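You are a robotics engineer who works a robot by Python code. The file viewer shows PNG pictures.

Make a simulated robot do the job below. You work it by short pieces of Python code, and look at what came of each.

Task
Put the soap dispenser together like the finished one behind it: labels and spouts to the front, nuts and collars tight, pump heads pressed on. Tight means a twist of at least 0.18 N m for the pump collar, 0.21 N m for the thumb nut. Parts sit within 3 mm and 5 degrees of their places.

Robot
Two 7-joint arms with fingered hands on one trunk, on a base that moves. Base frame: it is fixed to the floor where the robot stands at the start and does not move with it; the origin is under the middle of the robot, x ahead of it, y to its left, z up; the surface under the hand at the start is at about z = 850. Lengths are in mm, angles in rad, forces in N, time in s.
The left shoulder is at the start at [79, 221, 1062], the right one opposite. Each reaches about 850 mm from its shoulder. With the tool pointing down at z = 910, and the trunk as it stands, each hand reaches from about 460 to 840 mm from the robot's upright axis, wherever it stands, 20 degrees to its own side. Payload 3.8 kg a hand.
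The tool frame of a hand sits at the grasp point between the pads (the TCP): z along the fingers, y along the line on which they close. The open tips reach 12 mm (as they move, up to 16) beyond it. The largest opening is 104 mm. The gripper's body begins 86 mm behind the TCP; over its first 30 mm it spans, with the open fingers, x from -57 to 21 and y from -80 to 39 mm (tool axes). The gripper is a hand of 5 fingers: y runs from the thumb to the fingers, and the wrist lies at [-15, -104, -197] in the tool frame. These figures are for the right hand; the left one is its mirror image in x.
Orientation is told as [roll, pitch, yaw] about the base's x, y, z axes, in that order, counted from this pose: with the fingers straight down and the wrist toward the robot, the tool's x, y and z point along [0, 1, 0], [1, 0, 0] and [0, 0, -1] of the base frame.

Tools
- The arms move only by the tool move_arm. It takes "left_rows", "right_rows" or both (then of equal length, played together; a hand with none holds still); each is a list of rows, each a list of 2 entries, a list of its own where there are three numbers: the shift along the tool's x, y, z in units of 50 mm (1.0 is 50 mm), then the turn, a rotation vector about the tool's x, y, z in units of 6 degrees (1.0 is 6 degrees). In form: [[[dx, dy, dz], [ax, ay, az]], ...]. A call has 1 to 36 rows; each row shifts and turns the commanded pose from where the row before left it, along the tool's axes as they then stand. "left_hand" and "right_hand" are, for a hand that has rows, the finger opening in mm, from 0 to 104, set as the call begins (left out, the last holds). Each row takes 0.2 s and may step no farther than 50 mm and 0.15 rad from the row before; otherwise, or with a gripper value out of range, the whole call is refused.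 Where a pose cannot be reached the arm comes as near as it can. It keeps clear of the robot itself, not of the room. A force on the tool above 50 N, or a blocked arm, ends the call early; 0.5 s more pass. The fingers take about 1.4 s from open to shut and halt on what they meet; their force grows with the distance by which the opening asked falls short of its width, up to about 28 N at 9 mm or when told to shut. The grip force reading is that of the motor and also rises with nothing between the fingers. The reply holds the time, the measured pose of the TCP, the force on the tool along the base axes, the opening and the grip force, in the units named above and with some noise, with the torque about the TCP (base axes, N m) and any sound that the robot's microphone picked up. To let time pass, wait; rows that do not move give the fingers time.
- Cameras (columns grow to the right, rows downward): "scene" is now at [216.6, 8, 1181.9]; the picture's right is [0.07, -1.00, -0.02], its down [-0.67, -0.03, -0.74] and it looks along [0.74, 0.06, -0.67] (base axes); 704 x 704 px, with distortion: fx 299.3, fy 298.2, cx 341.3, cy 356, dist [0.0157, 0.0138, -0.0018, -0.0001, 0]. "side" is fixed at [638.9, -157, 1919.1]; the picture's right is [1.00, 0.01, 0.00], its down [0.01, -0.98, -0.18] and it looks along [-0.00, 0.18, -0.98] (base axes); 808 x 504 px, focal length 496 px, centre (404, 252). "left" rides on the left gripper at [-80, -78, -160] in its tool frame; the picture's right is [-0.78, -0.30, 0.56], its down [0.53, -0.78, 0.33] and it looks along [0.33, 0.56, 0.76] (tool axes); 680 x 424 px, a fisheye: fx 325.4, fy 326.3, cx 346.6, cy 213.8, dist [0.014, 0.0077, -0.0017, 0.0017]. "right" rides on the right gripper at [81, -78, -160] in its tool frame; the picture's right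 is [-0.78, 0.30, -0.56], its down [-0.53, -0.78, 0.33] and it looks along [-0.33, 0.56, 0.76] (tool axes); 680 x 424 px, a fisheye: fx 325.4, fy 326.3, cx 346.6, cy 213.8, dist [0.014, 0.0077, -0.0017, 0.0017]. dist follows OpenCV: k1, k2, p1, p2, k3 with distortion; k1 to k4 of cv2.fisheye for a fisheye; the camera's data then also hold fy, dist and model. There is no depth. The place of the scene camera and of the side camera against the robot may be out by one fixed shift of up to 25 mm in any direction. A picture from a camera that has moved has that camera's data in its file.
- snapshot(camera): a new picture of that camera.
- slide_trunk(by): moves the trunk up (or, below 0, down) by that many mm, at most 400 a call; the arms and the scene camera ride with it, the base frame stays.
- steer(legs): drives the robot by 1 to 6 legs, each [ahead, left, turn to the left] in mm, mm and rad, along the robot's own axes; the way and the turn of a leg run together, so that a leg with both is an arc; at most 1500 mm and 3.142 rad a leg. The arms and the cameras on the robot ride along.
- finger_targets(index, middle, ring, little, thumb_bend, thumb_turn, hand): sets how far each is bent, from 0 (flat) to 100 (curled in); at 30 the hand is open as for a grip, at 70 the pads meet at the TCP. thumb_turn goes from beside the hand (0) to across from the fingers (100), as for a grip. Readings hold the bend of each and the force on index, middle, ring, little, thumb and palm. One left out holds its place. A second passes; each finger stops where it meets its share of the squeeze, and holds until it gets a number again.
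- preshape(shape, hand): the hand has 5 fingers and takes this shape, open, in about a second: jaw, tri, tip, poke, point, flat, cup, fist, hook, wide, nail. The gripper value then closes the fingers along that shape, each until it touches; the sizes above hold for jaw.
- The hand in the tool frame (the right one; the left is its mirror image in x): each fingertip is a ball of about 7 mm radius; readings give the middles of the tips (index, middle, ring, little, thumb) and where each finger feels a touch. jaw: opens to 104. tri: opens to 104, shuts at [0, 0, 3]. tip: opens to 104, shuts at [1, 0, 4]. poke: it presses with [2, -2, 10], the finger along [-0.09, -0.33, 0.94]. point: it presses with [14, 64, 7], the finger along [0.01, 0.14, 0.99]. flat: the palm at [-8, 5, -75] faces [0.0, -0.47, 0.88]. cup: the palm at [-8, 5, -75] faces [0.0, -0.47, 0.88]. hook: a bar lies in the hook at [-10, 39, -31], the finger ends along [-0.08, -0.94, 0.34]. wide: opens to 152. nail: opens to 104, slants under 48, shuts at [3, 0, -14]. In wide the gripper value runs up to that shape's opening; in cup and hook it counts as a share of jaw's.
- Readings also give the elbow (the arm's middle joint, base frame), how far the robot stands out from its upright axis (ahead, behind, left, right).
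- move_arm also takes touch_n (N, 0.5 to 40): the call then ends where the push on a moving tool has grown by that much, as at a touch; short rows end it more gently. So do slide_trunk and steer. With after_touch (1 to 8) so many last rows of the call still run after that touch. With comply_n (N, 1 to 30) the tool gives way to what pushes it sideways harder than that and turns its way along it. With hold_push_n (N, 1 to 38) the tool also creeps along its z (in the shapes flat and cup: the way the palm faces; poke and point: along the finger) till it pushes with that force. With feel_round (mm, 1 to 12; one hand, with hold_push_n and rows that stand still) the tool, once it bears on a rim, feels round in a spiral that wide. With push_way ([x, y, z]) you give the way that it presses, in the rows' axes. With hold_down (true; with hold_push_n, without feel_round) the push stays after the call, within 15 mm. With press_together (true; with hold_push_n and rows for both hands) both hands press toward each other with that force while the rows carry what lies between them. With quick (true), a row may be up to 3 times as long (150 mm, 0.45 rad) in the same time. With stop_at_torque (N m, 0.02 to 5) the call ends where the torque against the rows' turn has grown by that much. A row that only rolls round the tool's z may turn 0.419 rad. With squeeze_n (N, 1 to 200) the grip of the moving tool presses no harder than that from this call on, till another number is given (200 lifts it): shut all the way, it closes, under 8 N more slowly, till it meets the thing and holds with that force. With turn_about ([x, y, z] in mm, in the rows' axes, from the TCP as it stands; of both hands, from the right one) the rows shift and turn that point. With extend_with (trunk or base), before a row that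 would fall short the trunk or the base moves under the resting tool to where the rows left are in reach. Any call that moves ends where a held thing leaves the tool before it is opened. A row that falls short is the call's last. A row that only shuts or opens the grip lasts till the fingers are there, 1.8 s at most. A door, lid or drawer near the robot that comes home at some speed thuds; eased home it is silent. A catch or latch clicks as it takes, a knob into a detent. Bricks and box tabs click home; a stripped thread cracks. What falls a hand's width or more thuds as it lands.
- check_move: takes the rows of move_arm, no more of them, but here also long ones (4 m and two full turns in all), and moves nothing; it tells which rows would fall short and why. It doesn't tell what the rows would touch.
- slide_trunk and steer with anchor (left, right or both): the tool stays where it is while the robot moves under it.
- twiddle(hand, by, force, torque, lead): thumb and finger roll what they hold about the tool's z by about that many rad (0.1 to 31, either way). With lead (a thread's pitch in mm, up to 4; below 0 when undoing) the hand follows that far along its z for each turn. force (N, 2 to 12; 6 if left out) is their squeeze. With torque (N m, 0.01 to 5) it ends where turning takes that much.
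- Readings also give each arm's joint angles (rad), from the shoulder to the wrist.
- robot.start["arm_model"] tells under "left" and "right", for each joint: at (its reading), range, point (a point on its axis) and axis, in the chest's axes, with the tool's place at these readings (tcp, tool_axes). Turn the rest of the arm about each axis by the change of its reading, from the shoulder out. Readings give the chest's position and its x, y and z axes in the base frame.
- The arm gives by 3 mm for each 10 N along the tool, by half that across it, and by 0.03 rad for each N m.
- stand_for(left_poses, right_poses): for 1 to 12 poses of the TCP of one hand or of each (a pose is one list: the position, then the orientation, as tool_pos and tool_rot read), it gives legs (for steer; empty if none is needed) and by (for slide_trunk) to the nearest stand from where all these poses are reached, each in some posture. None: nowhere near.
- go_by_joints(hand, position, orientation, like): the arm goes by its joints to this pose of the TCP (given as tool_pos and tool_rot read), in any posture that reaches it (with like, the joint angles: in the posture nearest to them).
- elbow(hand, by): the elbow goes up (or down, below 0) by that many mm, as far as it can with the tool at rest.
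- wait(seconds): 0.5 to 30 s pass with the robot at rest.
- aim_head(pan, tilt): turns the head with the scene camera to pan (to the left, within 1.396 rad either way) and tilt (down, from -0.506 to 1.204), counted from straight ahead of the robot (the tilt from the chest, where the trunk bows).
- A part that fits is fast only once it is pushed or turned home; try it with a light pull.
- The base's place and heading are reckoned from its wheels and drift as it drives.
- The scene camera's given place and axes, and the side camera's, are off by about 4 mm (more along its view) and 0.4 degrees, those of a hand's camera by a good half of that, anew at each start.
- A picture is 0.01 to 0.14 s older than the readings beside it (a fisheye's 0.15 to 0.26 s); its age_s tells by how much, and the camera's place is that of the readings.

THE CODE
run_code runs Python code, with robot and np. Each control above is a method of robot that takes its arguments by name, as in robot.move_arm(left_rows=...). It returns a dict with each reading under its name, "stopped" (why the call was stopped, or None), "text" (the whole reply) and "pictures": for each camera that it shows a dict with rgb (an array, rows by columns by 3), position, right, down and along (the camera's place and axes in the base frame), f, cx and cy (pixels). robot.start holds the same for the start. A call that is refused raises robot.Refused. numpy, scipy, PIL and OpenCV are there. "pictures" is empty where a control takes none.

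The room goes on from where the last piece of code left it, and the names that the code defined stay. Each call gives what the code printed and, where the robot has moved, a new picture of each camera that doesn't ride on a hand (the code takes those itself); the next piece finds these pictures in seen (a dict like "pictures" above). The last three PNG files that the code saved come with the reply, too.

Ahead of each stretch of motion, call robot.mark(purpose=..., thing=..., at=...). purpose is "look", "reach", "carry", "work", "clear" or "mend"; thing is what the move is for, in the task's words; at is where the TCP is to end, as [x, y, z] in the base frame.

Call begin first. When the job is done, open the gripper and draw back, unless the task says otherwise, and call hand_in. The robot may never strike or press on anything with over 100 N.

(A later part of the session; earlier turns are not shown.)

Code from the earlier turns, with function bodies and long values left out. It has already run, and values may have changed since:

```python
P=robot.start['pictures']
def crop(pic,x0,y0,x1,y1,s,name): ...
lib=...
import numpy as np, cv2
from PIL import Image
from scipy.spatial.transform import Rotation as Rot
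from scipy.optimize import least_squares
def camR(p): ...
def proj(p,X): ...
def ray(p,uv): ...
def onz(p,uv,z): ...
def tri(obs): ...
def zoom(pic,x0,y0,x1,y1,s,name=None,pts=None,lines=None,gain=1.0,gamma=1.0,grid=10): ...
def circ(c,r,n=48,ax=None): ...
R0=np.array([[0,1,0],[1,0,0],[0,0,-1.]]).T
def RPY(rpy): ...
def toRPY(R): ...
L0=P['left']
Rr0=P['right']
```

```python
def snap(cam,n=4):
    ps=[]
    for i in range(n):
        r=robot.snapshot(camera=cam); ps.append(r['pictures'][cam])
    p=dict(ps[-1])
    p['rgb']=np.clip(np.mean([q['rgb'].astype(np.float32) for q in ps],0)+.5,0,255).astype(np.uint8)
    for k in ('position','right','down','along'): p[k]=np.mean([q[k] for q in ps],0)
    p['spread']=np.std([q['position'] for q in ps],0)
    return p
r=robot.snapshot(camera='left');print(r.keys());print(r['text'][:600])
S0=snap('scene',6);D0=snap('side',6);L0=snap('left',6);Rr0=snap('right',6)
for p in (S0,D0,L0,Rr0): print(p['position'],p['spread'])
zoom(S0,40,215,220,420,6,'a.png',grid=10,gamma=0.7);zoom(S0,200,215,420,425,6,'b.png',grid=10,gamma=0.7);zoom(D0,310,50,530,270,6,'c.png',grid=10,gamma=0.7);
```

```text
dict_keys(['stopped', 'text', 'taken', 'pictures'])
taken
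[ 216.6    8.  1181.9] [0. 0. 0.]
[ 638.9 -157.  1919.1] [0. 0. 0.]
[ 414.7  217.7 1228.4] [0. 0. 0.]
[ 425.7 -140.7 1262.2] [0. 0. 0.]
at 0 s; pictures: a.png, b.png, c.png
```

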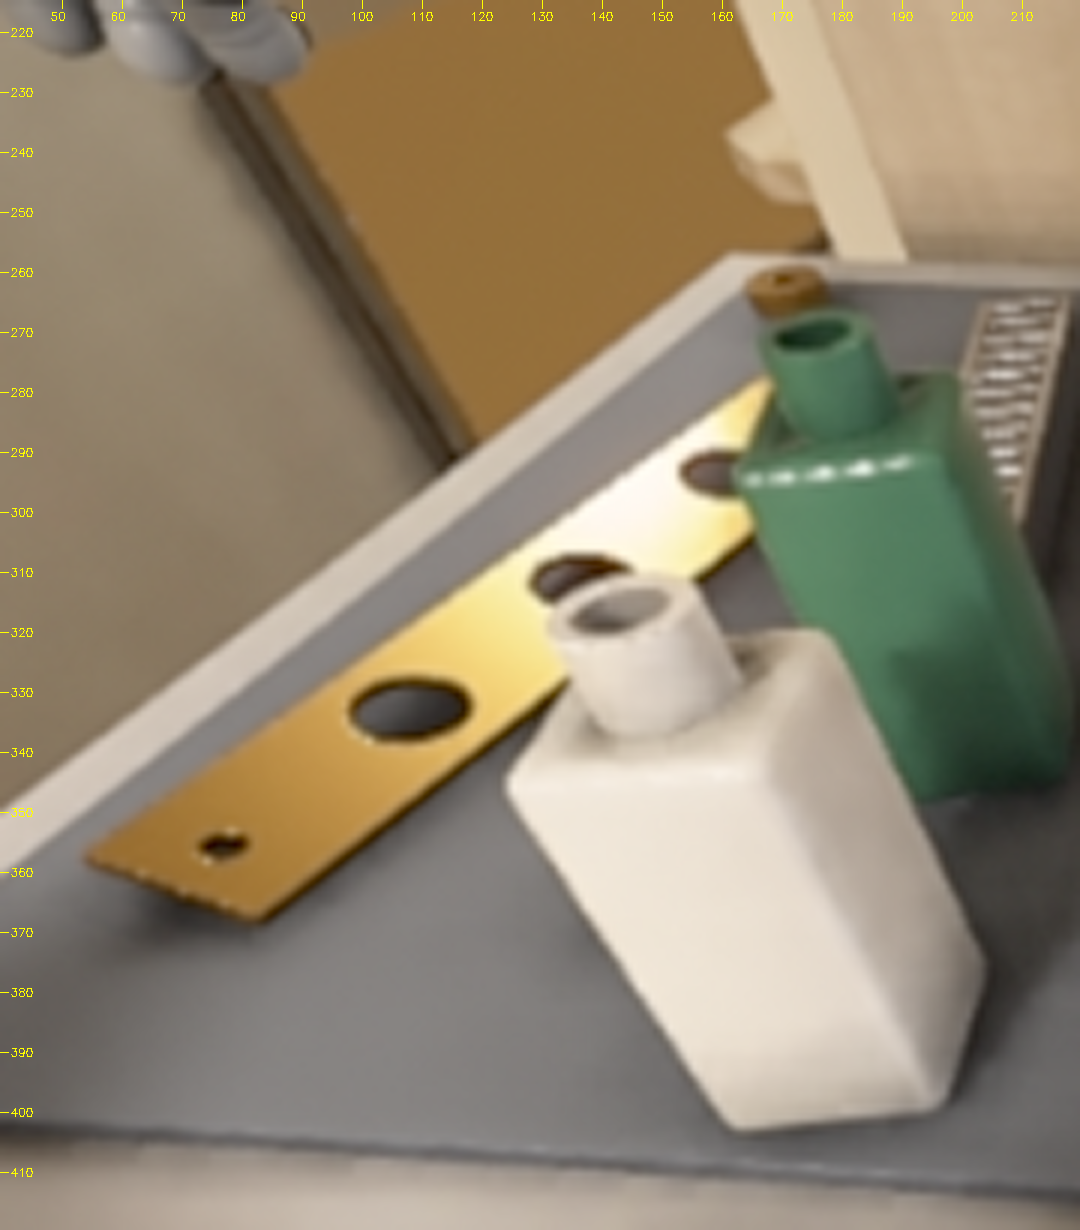

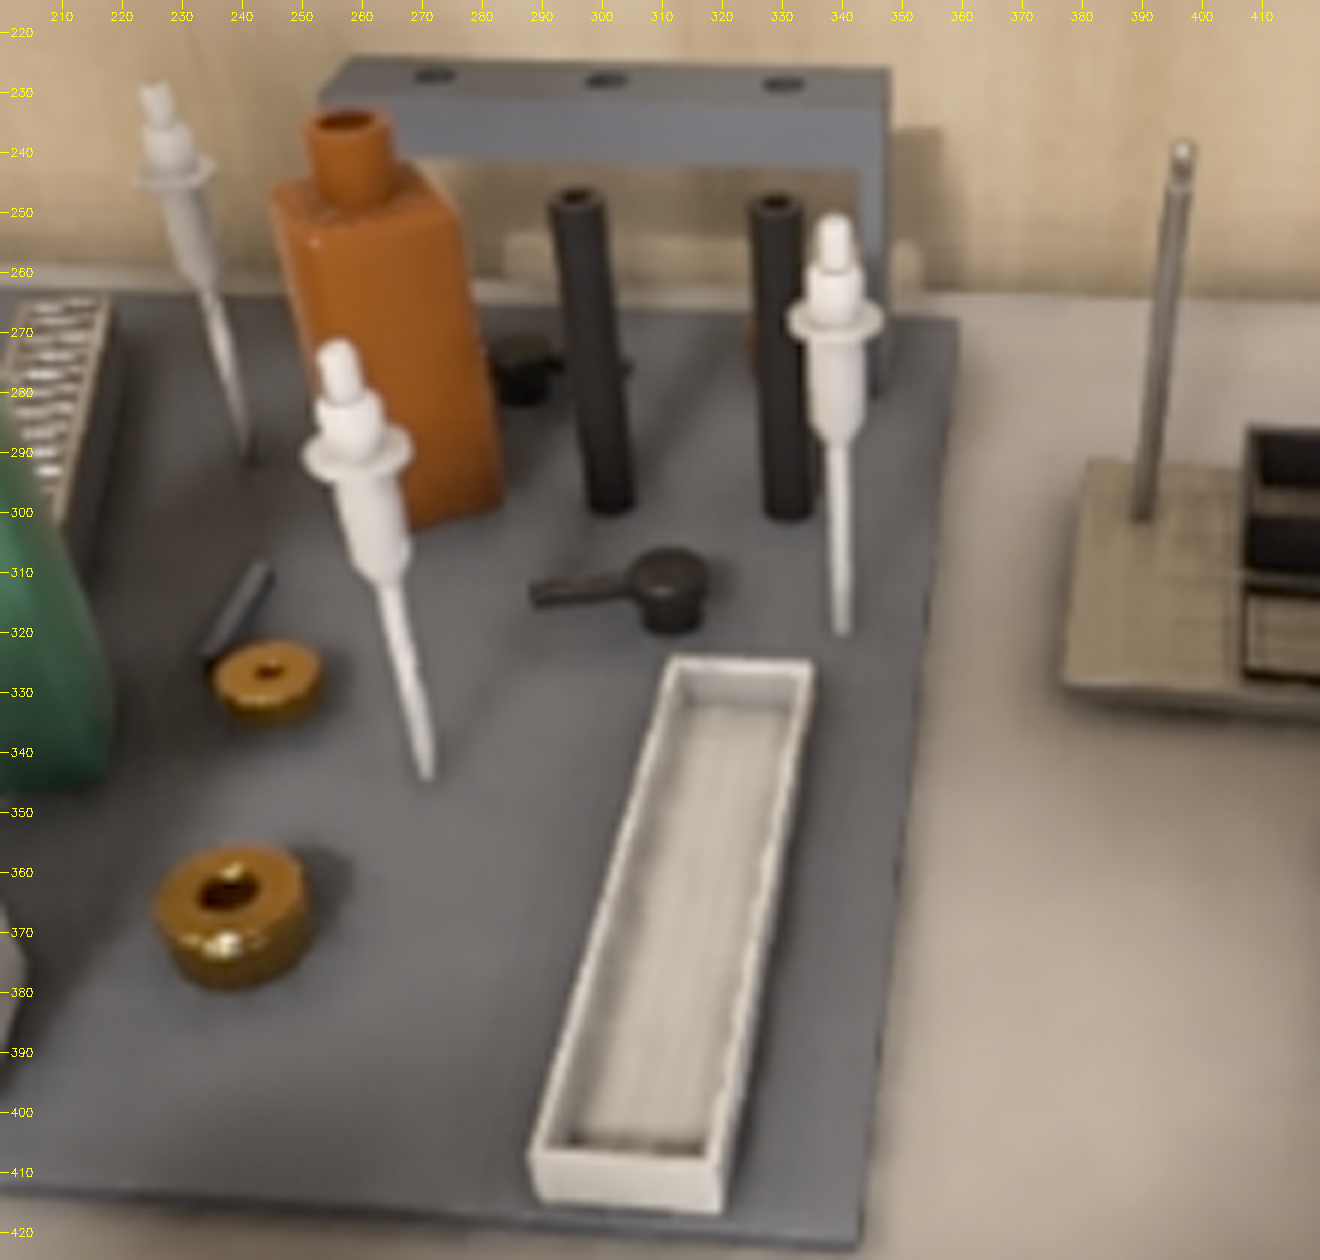

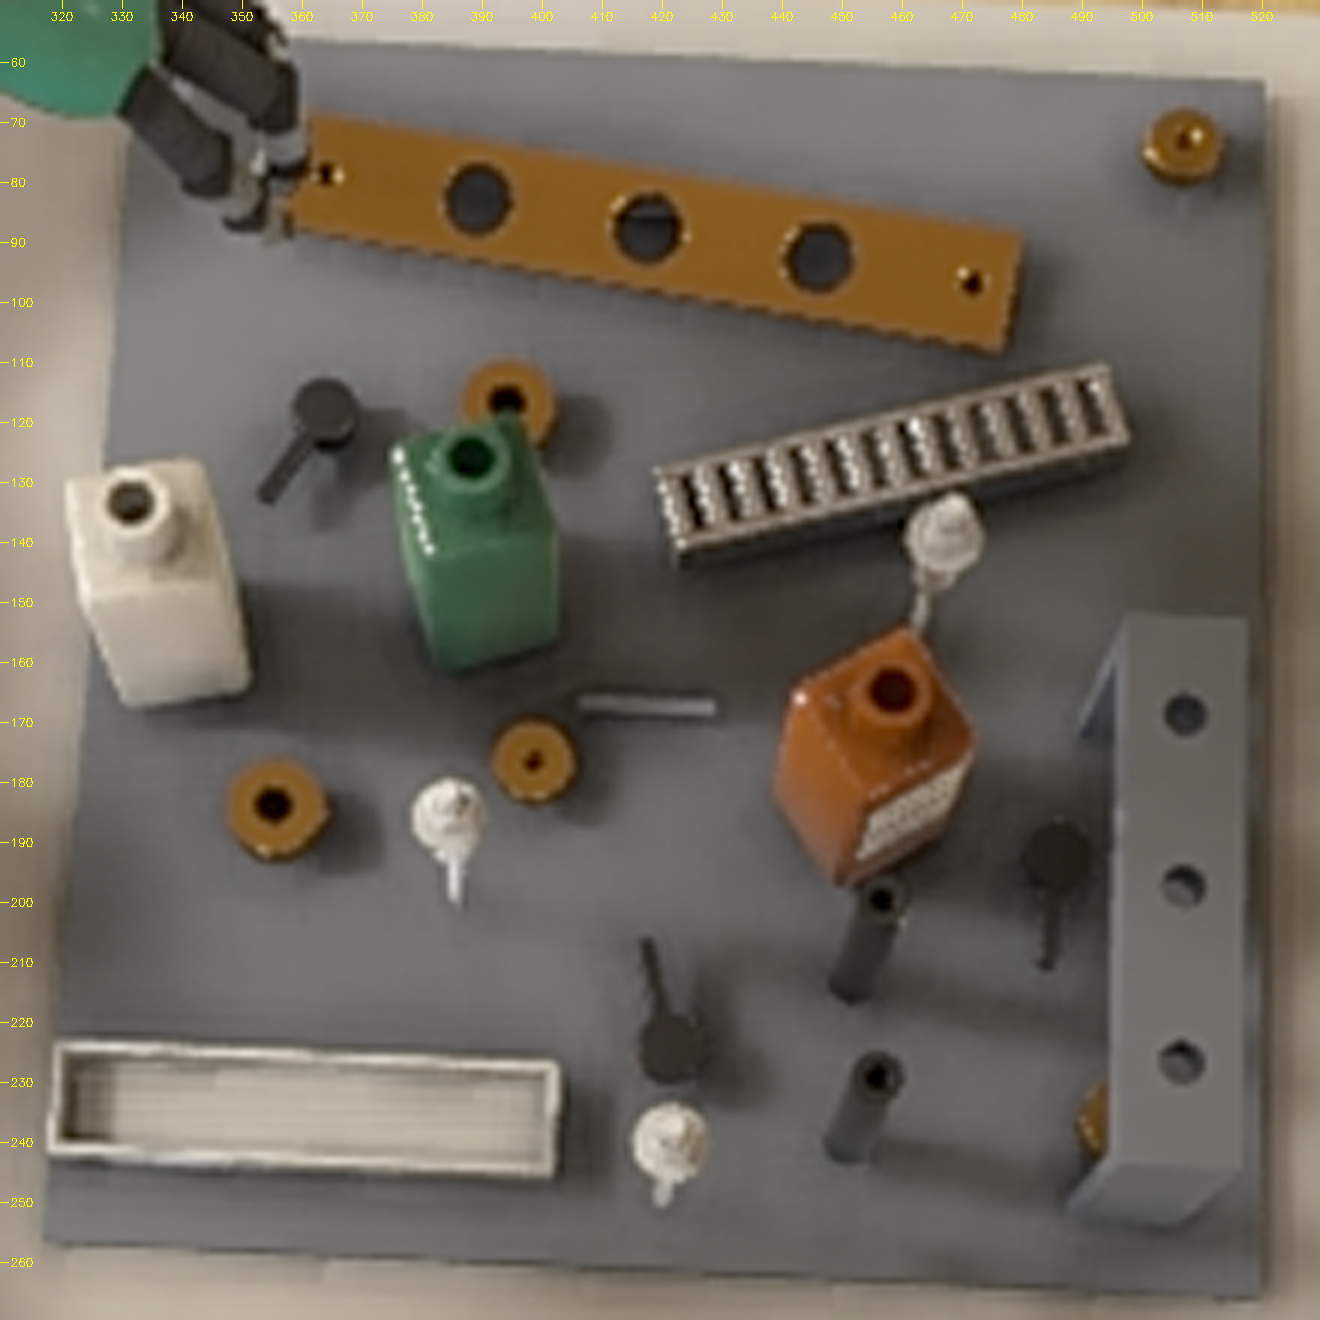

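```python
zoom(S0,370,225,590,380,6,'a.png',grid=10,gamma=0.6);zoom(D0,300,270,490,480,6,'b.png',grid=10,gamma=0.6);zoom(Rr0,130,170,430,400,4,'c.png',grid=20,gamma=0.6);
```

```text
at 0 s; pictures: a.png, b.png, c.png
```

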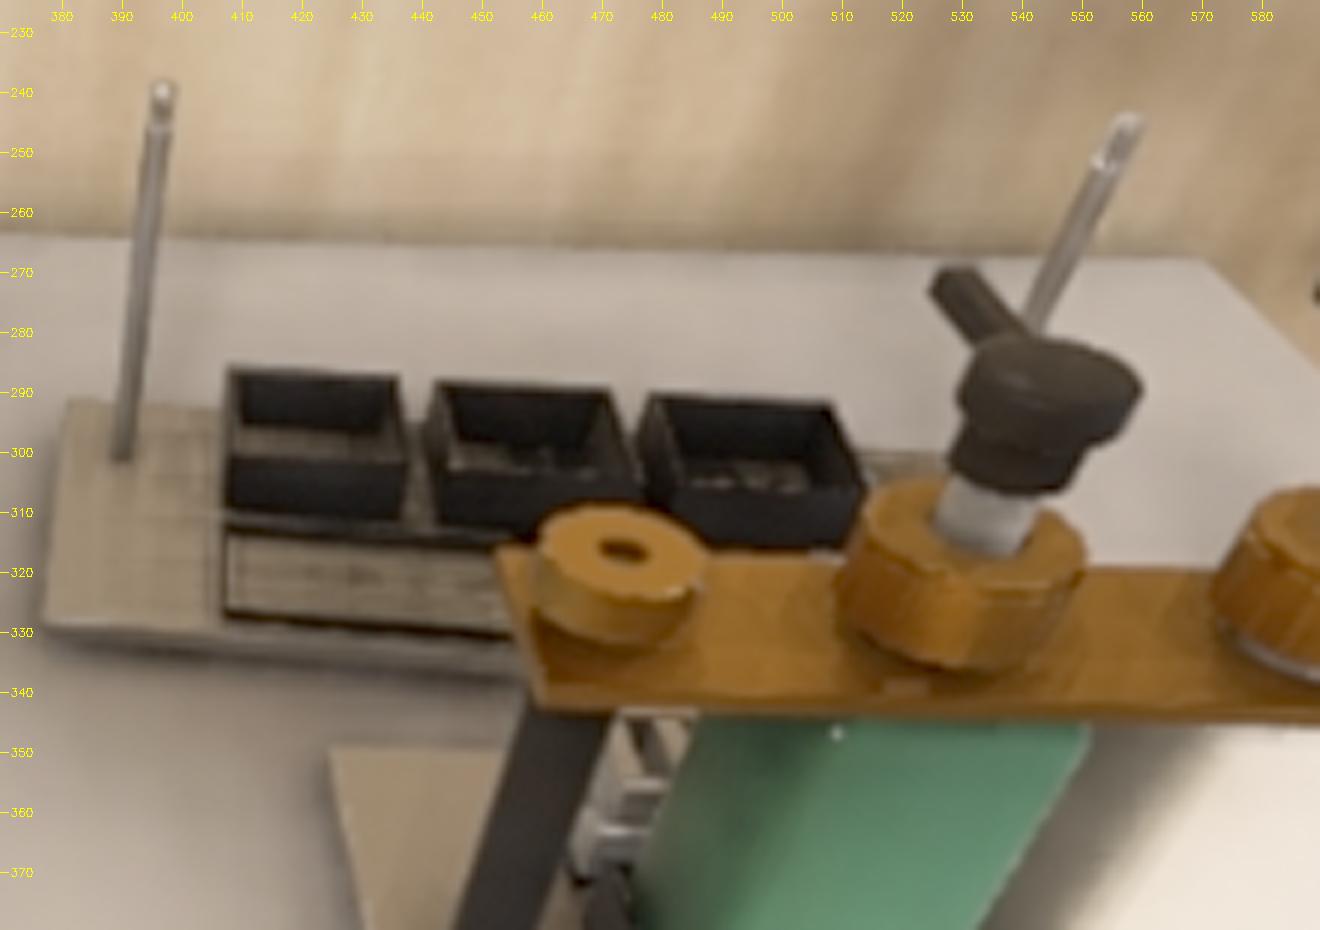

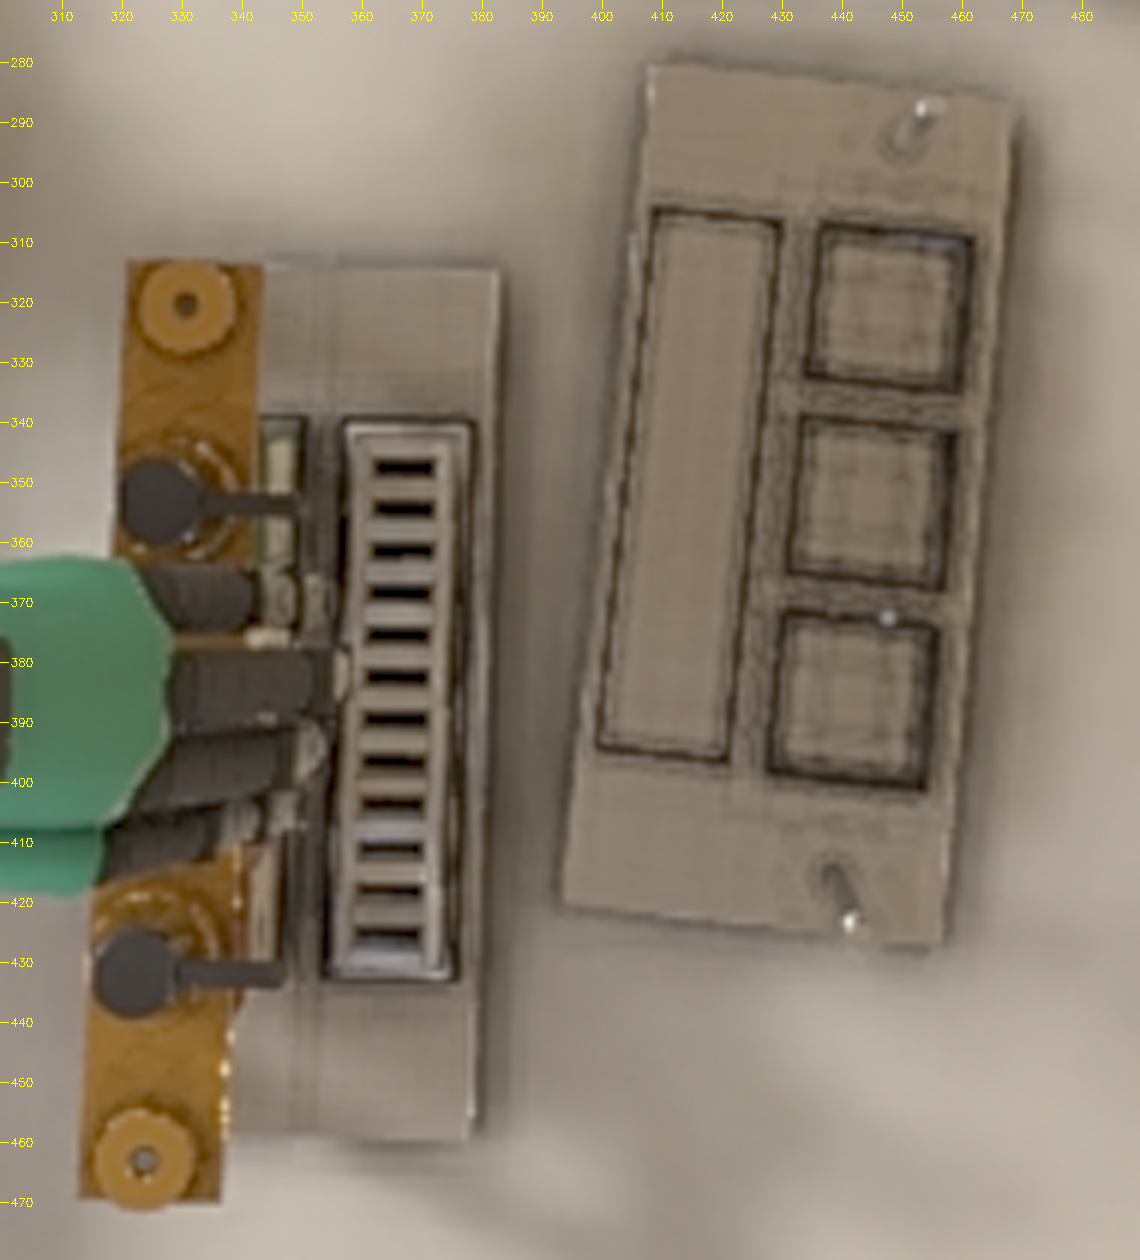

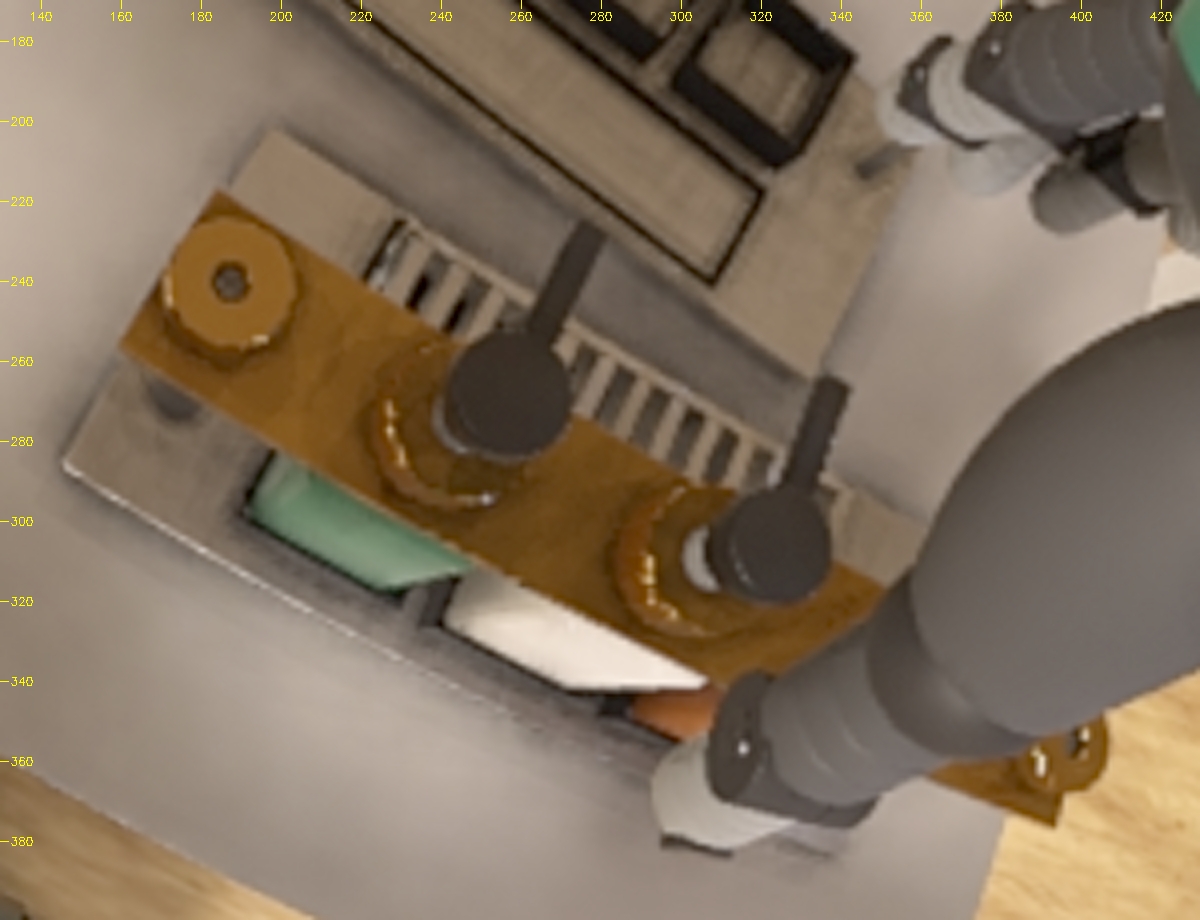

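```python
def Z(x0,y0,s,d): return {k:(x0+(v[0]+.5)/s-.5,y0+(v[1]+.5)/s-.5) for k,v in d.items()}
obs={}
obs['S']={**Z(40,215,6,dict(wneck=(620,612),gneck=(811,336),nut2=(784,279),pl_s1=(224,845),pl_h1=(410,710),pl_c_nl=(85,857),pl_c_nr=(258,918))),
 **Z(200,215,6,dict(oneck=(345,121),rk1=(435,76),rk2=(607,80),rk3=(784,84),slA=(576,198),slB=(776,203),p1top=(337,345),p1tip=(427,776),p2top=(835,219),p2tip=(842,631),p3top=(155,88),p3tip=(250,457),nut1=(269,670),col1=(229,892),
   t_fl=(669,657),t_fr=(815,661),t_nr=(724,1159),t_nl=(528,1152),mat_nr=(858,1240),mat_fr=(959,320),rodL=(1183,147),rodLb=(1142,515),b_nl=(1062,686),b_fl=(1087,460),head1=(668,567))),
 **Z(370,225,6,dict(rodR=(1129,121),mnutL=(623,549),mpl_fl=(495,548),mpl_nl=(540,706),mb_fl=(329,748),mhead1=(1050,369),pk1_fl=(226,366),pk3_fr=(834,400),sl_nl=(222,613)))}
obs['D']={**Z(310,50,6,dict(wneck=(130,502),gneck=(469,458),oneck=(892,690),nut2=(1185,140),nut1=(533,761),col1=(273,804),col2=(507,402),pl_s1=(326,174),pl_h1=(478,200),pl_h2=(648,228),pl_h3=(820,256),pl_s2=(972,282),pl_c_fl=(1023,234),pl_c_fr=(1003,352),
   rk1=(1186,714),rk2=(1184,887),rk3=(1182,1062),slA=(882,899),slB=(877,1076),p1top=(455,802),p1tip=(456,903),p2top=(675,1136),p2tip=(663,1203),p3top=(956,503),t_nl=(56,1041),t_fl=(560,1061),t_fr=(556,1178),t_nr=(48,1155),mat_nr=(43,1241),mat_fr=(1263,1293),head1=(671,1047),head2=(323,408))),
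 **Z(300,270,6,dict(rodL=(928,107),rodR=(853,924),rodLb=(903,145),rodRb=(834,878),b_nl=(648,66),b_fl=(1018,101),b_nr=(560,902),mnutL=(186,305),mnutR=(145,1161),mpl_nl=(127,260),mpl_fl=(264,264),mb_fl=(500,269),mhead1=(161,500),sl_nl=(654,210),sl_nr=(597,748),sl_fr=(728,762),sl_fl=(781,222),pk1_fl=(975,235),pk3_fr=(928,793)))}
obs['L']={**Z(330,0,4,dict(oneck=(285,184),gneck=(265,636),slA=(481,117),slB=(627,25),col3=(529,104),p1top=(668,368),p1tip=(746,631),p2top=(803,13),p2tip=(863,310),p3top=(102,271),p3tip=(276,481),nut1=(565,633),col1=(783,831),col2=(220,900),
   t_fl=(824,413),t_fr=(921,351),t_nr=(1302,794),t_nl=(1190,880),mat_nr=(1360,770),rk1=(198,115),rk2=(324,26),b_nl=(1040,255),rodLb=(921,91),head1=(737,347),sl_nl=(1133,176),sl_fl=(1053,111))),
 **Z(260,100,4,dict(wneck=(833,584),nut2=(112,192),pl_s2=(249,237),pl_h2=(294,498),pl_h1=(322,664),pl_s1=(349,827),pl_c_fr=(297,195),pl_c_fl=(198,230),pl_c_nr=(421,857),head2=(590,678)))}
obs['R']={**Z(0,0,4,dict(p1top=(199,119),p1tip=(243,406),p2top=(641,160),p2tip=(598,429),slB=(714,87),slA=(592,5),col3=(810,133),col1=(39,464),t_fl=(437,399),t_fr=(517,463),t_nr=(149,884),t_nl=(54,802),mat_nr=(224,964),mat_fr=(958,190),rodL=(1000,235),rodLb=(896,451),b_nl=(702,570),head1=(498,313),
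    sl_nl=(822,642),sl_fl=(901,565),sl_nr=(1233,963),sl_fr=(1283,872),pk1_fl=(1013,433),pk3_fr=(1378,737),b_nr=(1331,1062))),
 **Z(130,170,4,dict(mnutL=(231,282),mpl_fl=(218,190),mpl_nl=(119,346),mb_fl=(276,129),mhead1=(508,395),rodRb=(868,168)))}
cams={'S':S0,'D':D0,'L':L0,'R':Rr0}
def adj(p,d):
    q=dict(p);Rm=Rot.from_rotvec(d[3:6]).as_matrix()
    q['position']=np.array(p['position'])+d[:3]
    for k in ('right','down','along'): q[k]=Rm@np.array(p[k])
    return q
names=sorted({k for c in obs for k in obs[c] if sum(k in obs[e] for e in obs)>=2})
X0=np.array([tri([(cams[c],obs[c][n]) for c in obs if n in obs[c]])[0] for n in names])
def res(v):
    out=[];X=v[24:].reshape(-1,3)
    for i,c in enumerate('SDLR'):
        d=v[6*i:6*i+6];q=adj(cams[c],d)
        idx=[j for j,n in enumerate(names) if n in obs[c]]
        out.append(((proj(q,X[idx])-np.array([obs[c][names[j]] for j in idx]))/0.4).ravel())
        out.append(d[:3]/(15 if c in 'SD' else 2));out.append(d[3:]/np.radians(0.4 if c in 'SD' else 0.35))
    return np.concatenate(out)
sol=least_squares(res,np.r_[np.zeros(24),X0.ravel()],loss='soft_l1')
dc=sol.x[:24].reshape(4,6);print(np.c_[dc[:,:3],np.degrees(dc[:,3:])])
PT=dict(zip(names,sol.x[24:].reshape(-1,3)))
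C={c:adj(cams[c],dc[i]) for i,c in enumerate('SDLR')}
for n in names: print(n,PT[n].round(1),{c:(proj(C[c],PT[n])[0]-obs[c][n]).round(1).tolist() for c in obs if n in obs[c]})
```

```text
[[  9.55 -15.07  -6.59  -0.17  -0.4   -0.32]
 [  7.52 -14.11  -1.11   0.01  -0.21   0.06]
 [ -2.62   0.03   0.3    0.15   0.29   0.04]
 [  1.77   0.35  -0.17  -0.15   0.08  -0.22]]
b_fl [789.5 -50.7 854. ] {'S': [0.0, 0.0], 'D': [0.0, -0.0]}
b_nl [658.2 -39.4 853.8] {'S': [0.4, -0.3], 'D': [0.9, -0.3], 'L': [0.0, 0.0], 'R': [-0.3, 0.3]}
b_nr [ 629.6 -328.4  856.3] {'D': [-0.1, 0.1], 'R': [-0.1, -0.1]}
col1 [538.2 170.1 872.6] {'S': [-0.1, -0.1], 'D': [0.1, 0.2], 'L': [-0.1, -0.1], 'R': [-0.1, 0.2]}
col2 [621.  329.9 871.6] {'D': [-0.0, 0.0], 'L': [-0.0, 0.0]}
col3 [851.3  57.6 873.2] {'L': [-0.0, -0.0], 'R': [-0.0, 0.0]}
gneck [611.5 256.9 981.6] {'S': [0.1, -0.2], 'D': [0.1, 0.0], 'L': [0.0, 0.2]}
head1 [684.2  81.1 874.7] {'S': [-0.0, 0.0], 'D': [-0.2, -0.1], 'L': [-0.2, -0.2], 'R': [0.1, 0.3]}
head2 [551.7 327.  870.3] {'D': [-0.0, 0.0], 'L': [-0.0, 0.0]}
mat_fr [900.6  -2.6 851.5] {'S': [-0.6, 0.3], 'D': [-0.2, 0.1], 'R': [0.5, -0.2]}
mat_nr [457.8  10.3 852.6] {'S': [-0.1, -0.5], 'D': [0.1, 0.0], 'L': [0.0, 0.3], 'R': [0.2, 0.2]}
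mb_fl [ 604.4 -115.4  853.9] {'S': [0.2, 0.2], 'D': [-0.1, 0.9], 'R': [-0.2, -0.6]}
mhead1 [ 510.4 -191.6 1021.2] {'S': [0.2, 0.3], 'D': [-1.2, -0.1], 'R': [0.1, -0.6]}
mnutL [ 512.  -133.4  983.2] {'S': [-0.1, -0.0], 'D': [-0.1, 0.3], 'R': [-0.0, -0.0]}
mpl_fl [ 534.  -118.9  967.7] {'S': [0.4, 0.2], 'D': [-0.1, -0.0], 'R': [-0.1, -0.3]}
mpl_nl [ 490.7 -118.5  962.9] {'S': [-0.3, -0.3], 'D': [0.5, 0.2], 'R': [-0.1, 0.6]}
nut1 [632.9 189.3 870.2] {'S': [0.1, -0.1], 'D': [-0.0, 0.0], 'L': [-0.0, 0.1]}
nut2 [879.3 442.1 869.8] {'S': [-0.0, 0.1], 'D': [-0.0, 0.1], 'L': [-0.2, -0.1]}
oneck [753.3 177.3 981.8] {'S': [-0.2, -0.2], 'D': [0.2, -0.0], 'L': [0.3, 0.1]}
p1tip [606.  139.6 854.3] {'S': [0.2, 0.1], 'D': [0.4, -0.1], 'L': [0.0, -0.1], 'R': [-0.5, -0.0]}
p1top [607.3 139.  983.6] {'S': [-0.2, 0.2], 'D': [-0.9, -1.5], 'L': [-0.2, -0.6], 'R': [0.2, 0.6]}
p2tip [682.3  27.7 853.5] {'S': [0.3, 0.2], 'D': [-0.2, -0.1], 'L': [-0.2, -0.1], 'R': [-0.0, -0.1]}
p2top [682.   28.4 984.3] {'S': [-0.3, -0.1], 'D': [0.0, -1.8], 'L': [0.2, -0.0], 'R': [0.3, 0.2]}
p3tip [771.2 241.4 858.6] {'S': [-0.1, 0.1], 'L': [0.0, -0.1]}
p3top [774.5 241.  983. ] {'S': [-0.0, -0.3], 'D': [0.0, 0.9], 'L': [-0.1, 0.2]}
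pk1_fl [ 770.9 -100.8  878.4] {'S': [0.1, -0.1], 'D': [0.1, 0.1], 'R': [-0.2, -0.0]}
pk3_fr [ 753.  -288.4  878.7] {'S': [-0.2, 0.1], 'D': [-0.2, 0.1], 'R': [0.2, -0.1]}
pl_c_fl [816.5 403.2 870.8] {'D': [0.0, -0.5], 'L': [0.3, -0.1]}
pl_c_fr [810.4 360.4 856.8] {'D': [-0.0, 0.0], 'L': [-0.0, 0.0]}
pl_c_nr [530.5 407.2 859.4] {'S': [-0.0, 0.0], 'L': [0.0, -0.0]}
pl_h1 [607.7 415.6 865.9] {'S': [0.3, 0.0], 'D': [-0.3, -0.1], 'L': [-0.2, 0.0]}
pl_h2 [673.7 404.8 865.2] {'D': [-0.0, 0.1], 'L': [-0.1, 0.0]}
pl_s1 [549.4 425.3 866.3] {'S': [0.1, 0.1], 'D': [-0.2, -0.1], 'L': [-0.0, -0.1]}
pl_s2 [797.4 383.9 866.9] {'D': [-0.0, 0.0], 'L': [-0.0, 0.0]}
rk1 [854.7 178.1 959.6] {'S': [-0.1, 0.1], 'D': [-0.0, 0.2], 'L': [-0.1, -0.0]}
rk2 [852.9 118.1 959.7] {'S': [-0.0, 0.0], 'D': [0.1, -0.2], 'L': [0.2, -0.0]}
rk3 [850.5  57.4 959.8] {'S': [-0.1, -0.0], 'D': [0.0, 0.1]}
rodL [744.3 -66.8 980.4] {'S': [0.2, -0.3], 'D': [0.2, -0.3], 'R': [-0.1, 0.3]}
rodLb [748.  -67.2 857.5] {'S': [0.0, -0.0], 'D': [0.1, -0.2], 'L': [0.2, 0.1], 'R': [0.1, -0.1]}
rodR [ 720.1 -315.3  980.1] {'S': [-0.1, -0.0], 'D': [-0.1, 0.1]}
rodRb [ 723.4 -318.   860.3] {'D': [0.1, -0.3], 'R': [0.1, 0.2]}
slA [751.4 111.1 960.4] {'S': [-0.2, 0.0], 'D': [-0.0, 0.3], 'L': [0.1, 0.2], 'R': [0.1, -0.3]}
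slB [749.5  51.  960.3] {'S': [-0.2, 0.1], 'D': [0.0, 0.1], 'L': [0.1, -0.0], 'R': [0.1, -0.1]}
sl_fl [704.2 -96.4 858.4] {'D': [0.0, 0.4], 'L': [-0.2, -0.3], 'R': [-0.5, 0.2]}
sl_fr [ 686.8 -280.8  858.8] {'D': [0.0, -0.1], 'R': [0.0, 0.1]}
sl_nl [658.9 -91.2 859.5] {'S': [0.2, -0.2], 'D': [-0.1, -0.4], 'L': [-0.1, 0.2], 'R': [0.1, 0.2]}
sl_nr [ 641.7 -276.7  859.2] {'D': [0.1, -0.1], 'R': [0.1, 0.1]}
t_fl [645.   75.  870.1] {'S': [0.4, -0.2], 'D': [0.2, 0.5], 'L': [0.1, 0.5], 'R': [-0.2, -0.3]}
t_fr [643.1  33.2 870.7] {'S': [-0.0, 0.1], 'D': [-0.3, -0.2], 'L': [0.1, 0.1], 'R': [0.5, -0.3]}
t_nl [462.1  81.1 869.9] {'S': [-0.2, 0.9], 'D': [0.0, -0.1], 'L': [0.1, -0.7], 'R': [-0.0, -0.1]}
t_nr [461.3  38.7 870.2] {'S': [-0.1, 1.5], 'D': [0.1, 0.0], 'L': [0.1, -0.5], 'R': [-0.2, -0.1]}
wneck [498.6 239.5 980.9] {'S': [0.2, -0.4], 'D': [0.2, 0.2], 'L': [-0.0, 0.5]}
at 0 s; pictures: none, as the robot has not moved
```

```python
print('base front',tri([(C['S'],(330,692)),(C['D'],(284,285))]))
for uv in [(0,446),(200,464),(350,477),(500,490),(700,512)]: print('table front',onz(C['S'],uv,850))
for uv in [(163,257),(370,264),(570,268)]: print('table back',onz(C['S'],uv,850))
print(onz(C['D'],(536,52),850),onz(C['D'],(305,45),850),onz(C['D'],(271,493),850))
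def sf(**k):
    r=robot.stand_for(**k); print({a:b for a,b in r.items() if a not in('pictures',)})
sf(left_poses=[[[879,442,865],[0,0,0]]])
sf(right_poses=[[[720,-315,1080],[0,0,0]]])
zoom(D0,100,0,400,504,2.5,'a.png',grid=20,gamma=0.6);zoom(S0,540,0,704,230,5,'b.png',grid=20,gamma=0.6);zoom(S0,0,60,140,260,5,'c.png',grid=20,gamma=0.6);
```

```text
base front (array([230.72,  25.86, 185.76]), [array([2.4, 1.4]), array([ 0.5, -1.5])])
table front [404.57 417.88 850.  ]
table front [390.67 171.94 850.  ]
table front [384.23  -2.55 850.  ]
table front [ 379.59 -163.09  850.  ]
table front [ 373.67 -344.55  850.  ]
table back [944.92 501.61 850.  ]
table back [927.14 -29.48 850.  ]
table back [ 913.1  -487.12  850.  ]
[953.56 508.97 850.  ] [406.37 518.4  850.  ] [ 387.04 -473.01  850.  ]
Traceback (most recent call last):
  File "code7", line 8, in <module>
    sf(left_poses=[[[879,442,865],[0,0,0]]])
    ~~^^^^^^^^^^^^^^^^^^^^^^^^^^^^^^^^^^^^^^
  File "code7", line 7, in sf
    r=robot.stand_for(**k); print({a:b for a,b in r.items() if a not in('pictures',)})
Refused: a pose must be a list of 6 entries
at 0 s; pictures: none, as the robot has not moved
```

```python
sf(left_poses=[[879,442,865,0,0,0]])
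sf(right_poses=[[720,-315,1080,0,0,0]])
sf(left_poses=[[879,442,865,0,0,0]],right_poses=[[720,-315,1080,0,0,0]])
r=robot.check_move(right_rows=[[[0,6,4],[0,0,0]]]);print(r['text'])
r=robot.check_move(right_rows=[[[0,3,4],[0,0,0]]]);print(r['text'])
zoom(D0,100,0,400,504,2.5,'a.png',grid=20,gamma=0.6);zoom(S0,540,0,704,230,5,'b.png',grid=20,gamma=0.6);zoom(S0,0,60,140,260,5,'c.png',grid=20,gamma=0.6);
```

```text
{'stopped': None, 'text': 'legs: [[150.0, 150.0, 0.0], [0.0, 0.0, -0.262]]\nby: -100.0', 'legs': [[150.0, 150.0, 0.0], [0.0, 0.0, -0.262]], 'by': -100.0}
{'stopped': None, 'text': 'legs: [[150.0, 0.0, 0.0]]\nby: 0.0', 'legs': [[150.0, 0.0, 0.0]], 'by': 0.0}
{'stopped': None, 'text': 'legs: [[150.0, 75.0, 0.0]]\nby: -100.0', 'legs': [[150.0, 75.0, 0.0]], 'by': -100.0}
every row is in reach
right fingertips at the last pose, as now bent (base frame): [[861.0, -216.0, 900.0], [862.0, -233.0, 899.0], [862.0, -250.0, 903.0], [860.0, -265.0, 922.0], [744.0, -222.0, 901.0]]
every row is in reach
right fingertips at the last pose, as now bent (base frame): [[711.0, -216.0, 900.0], [712.0, -233.0, 899.0], [712.0, -250.0, 903.0], [710.0, -265.0, 922.0], [594.0, -222.0, 901.0]]
at 0 s; pictures: scene, side, a.png, b.png, c.png
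```

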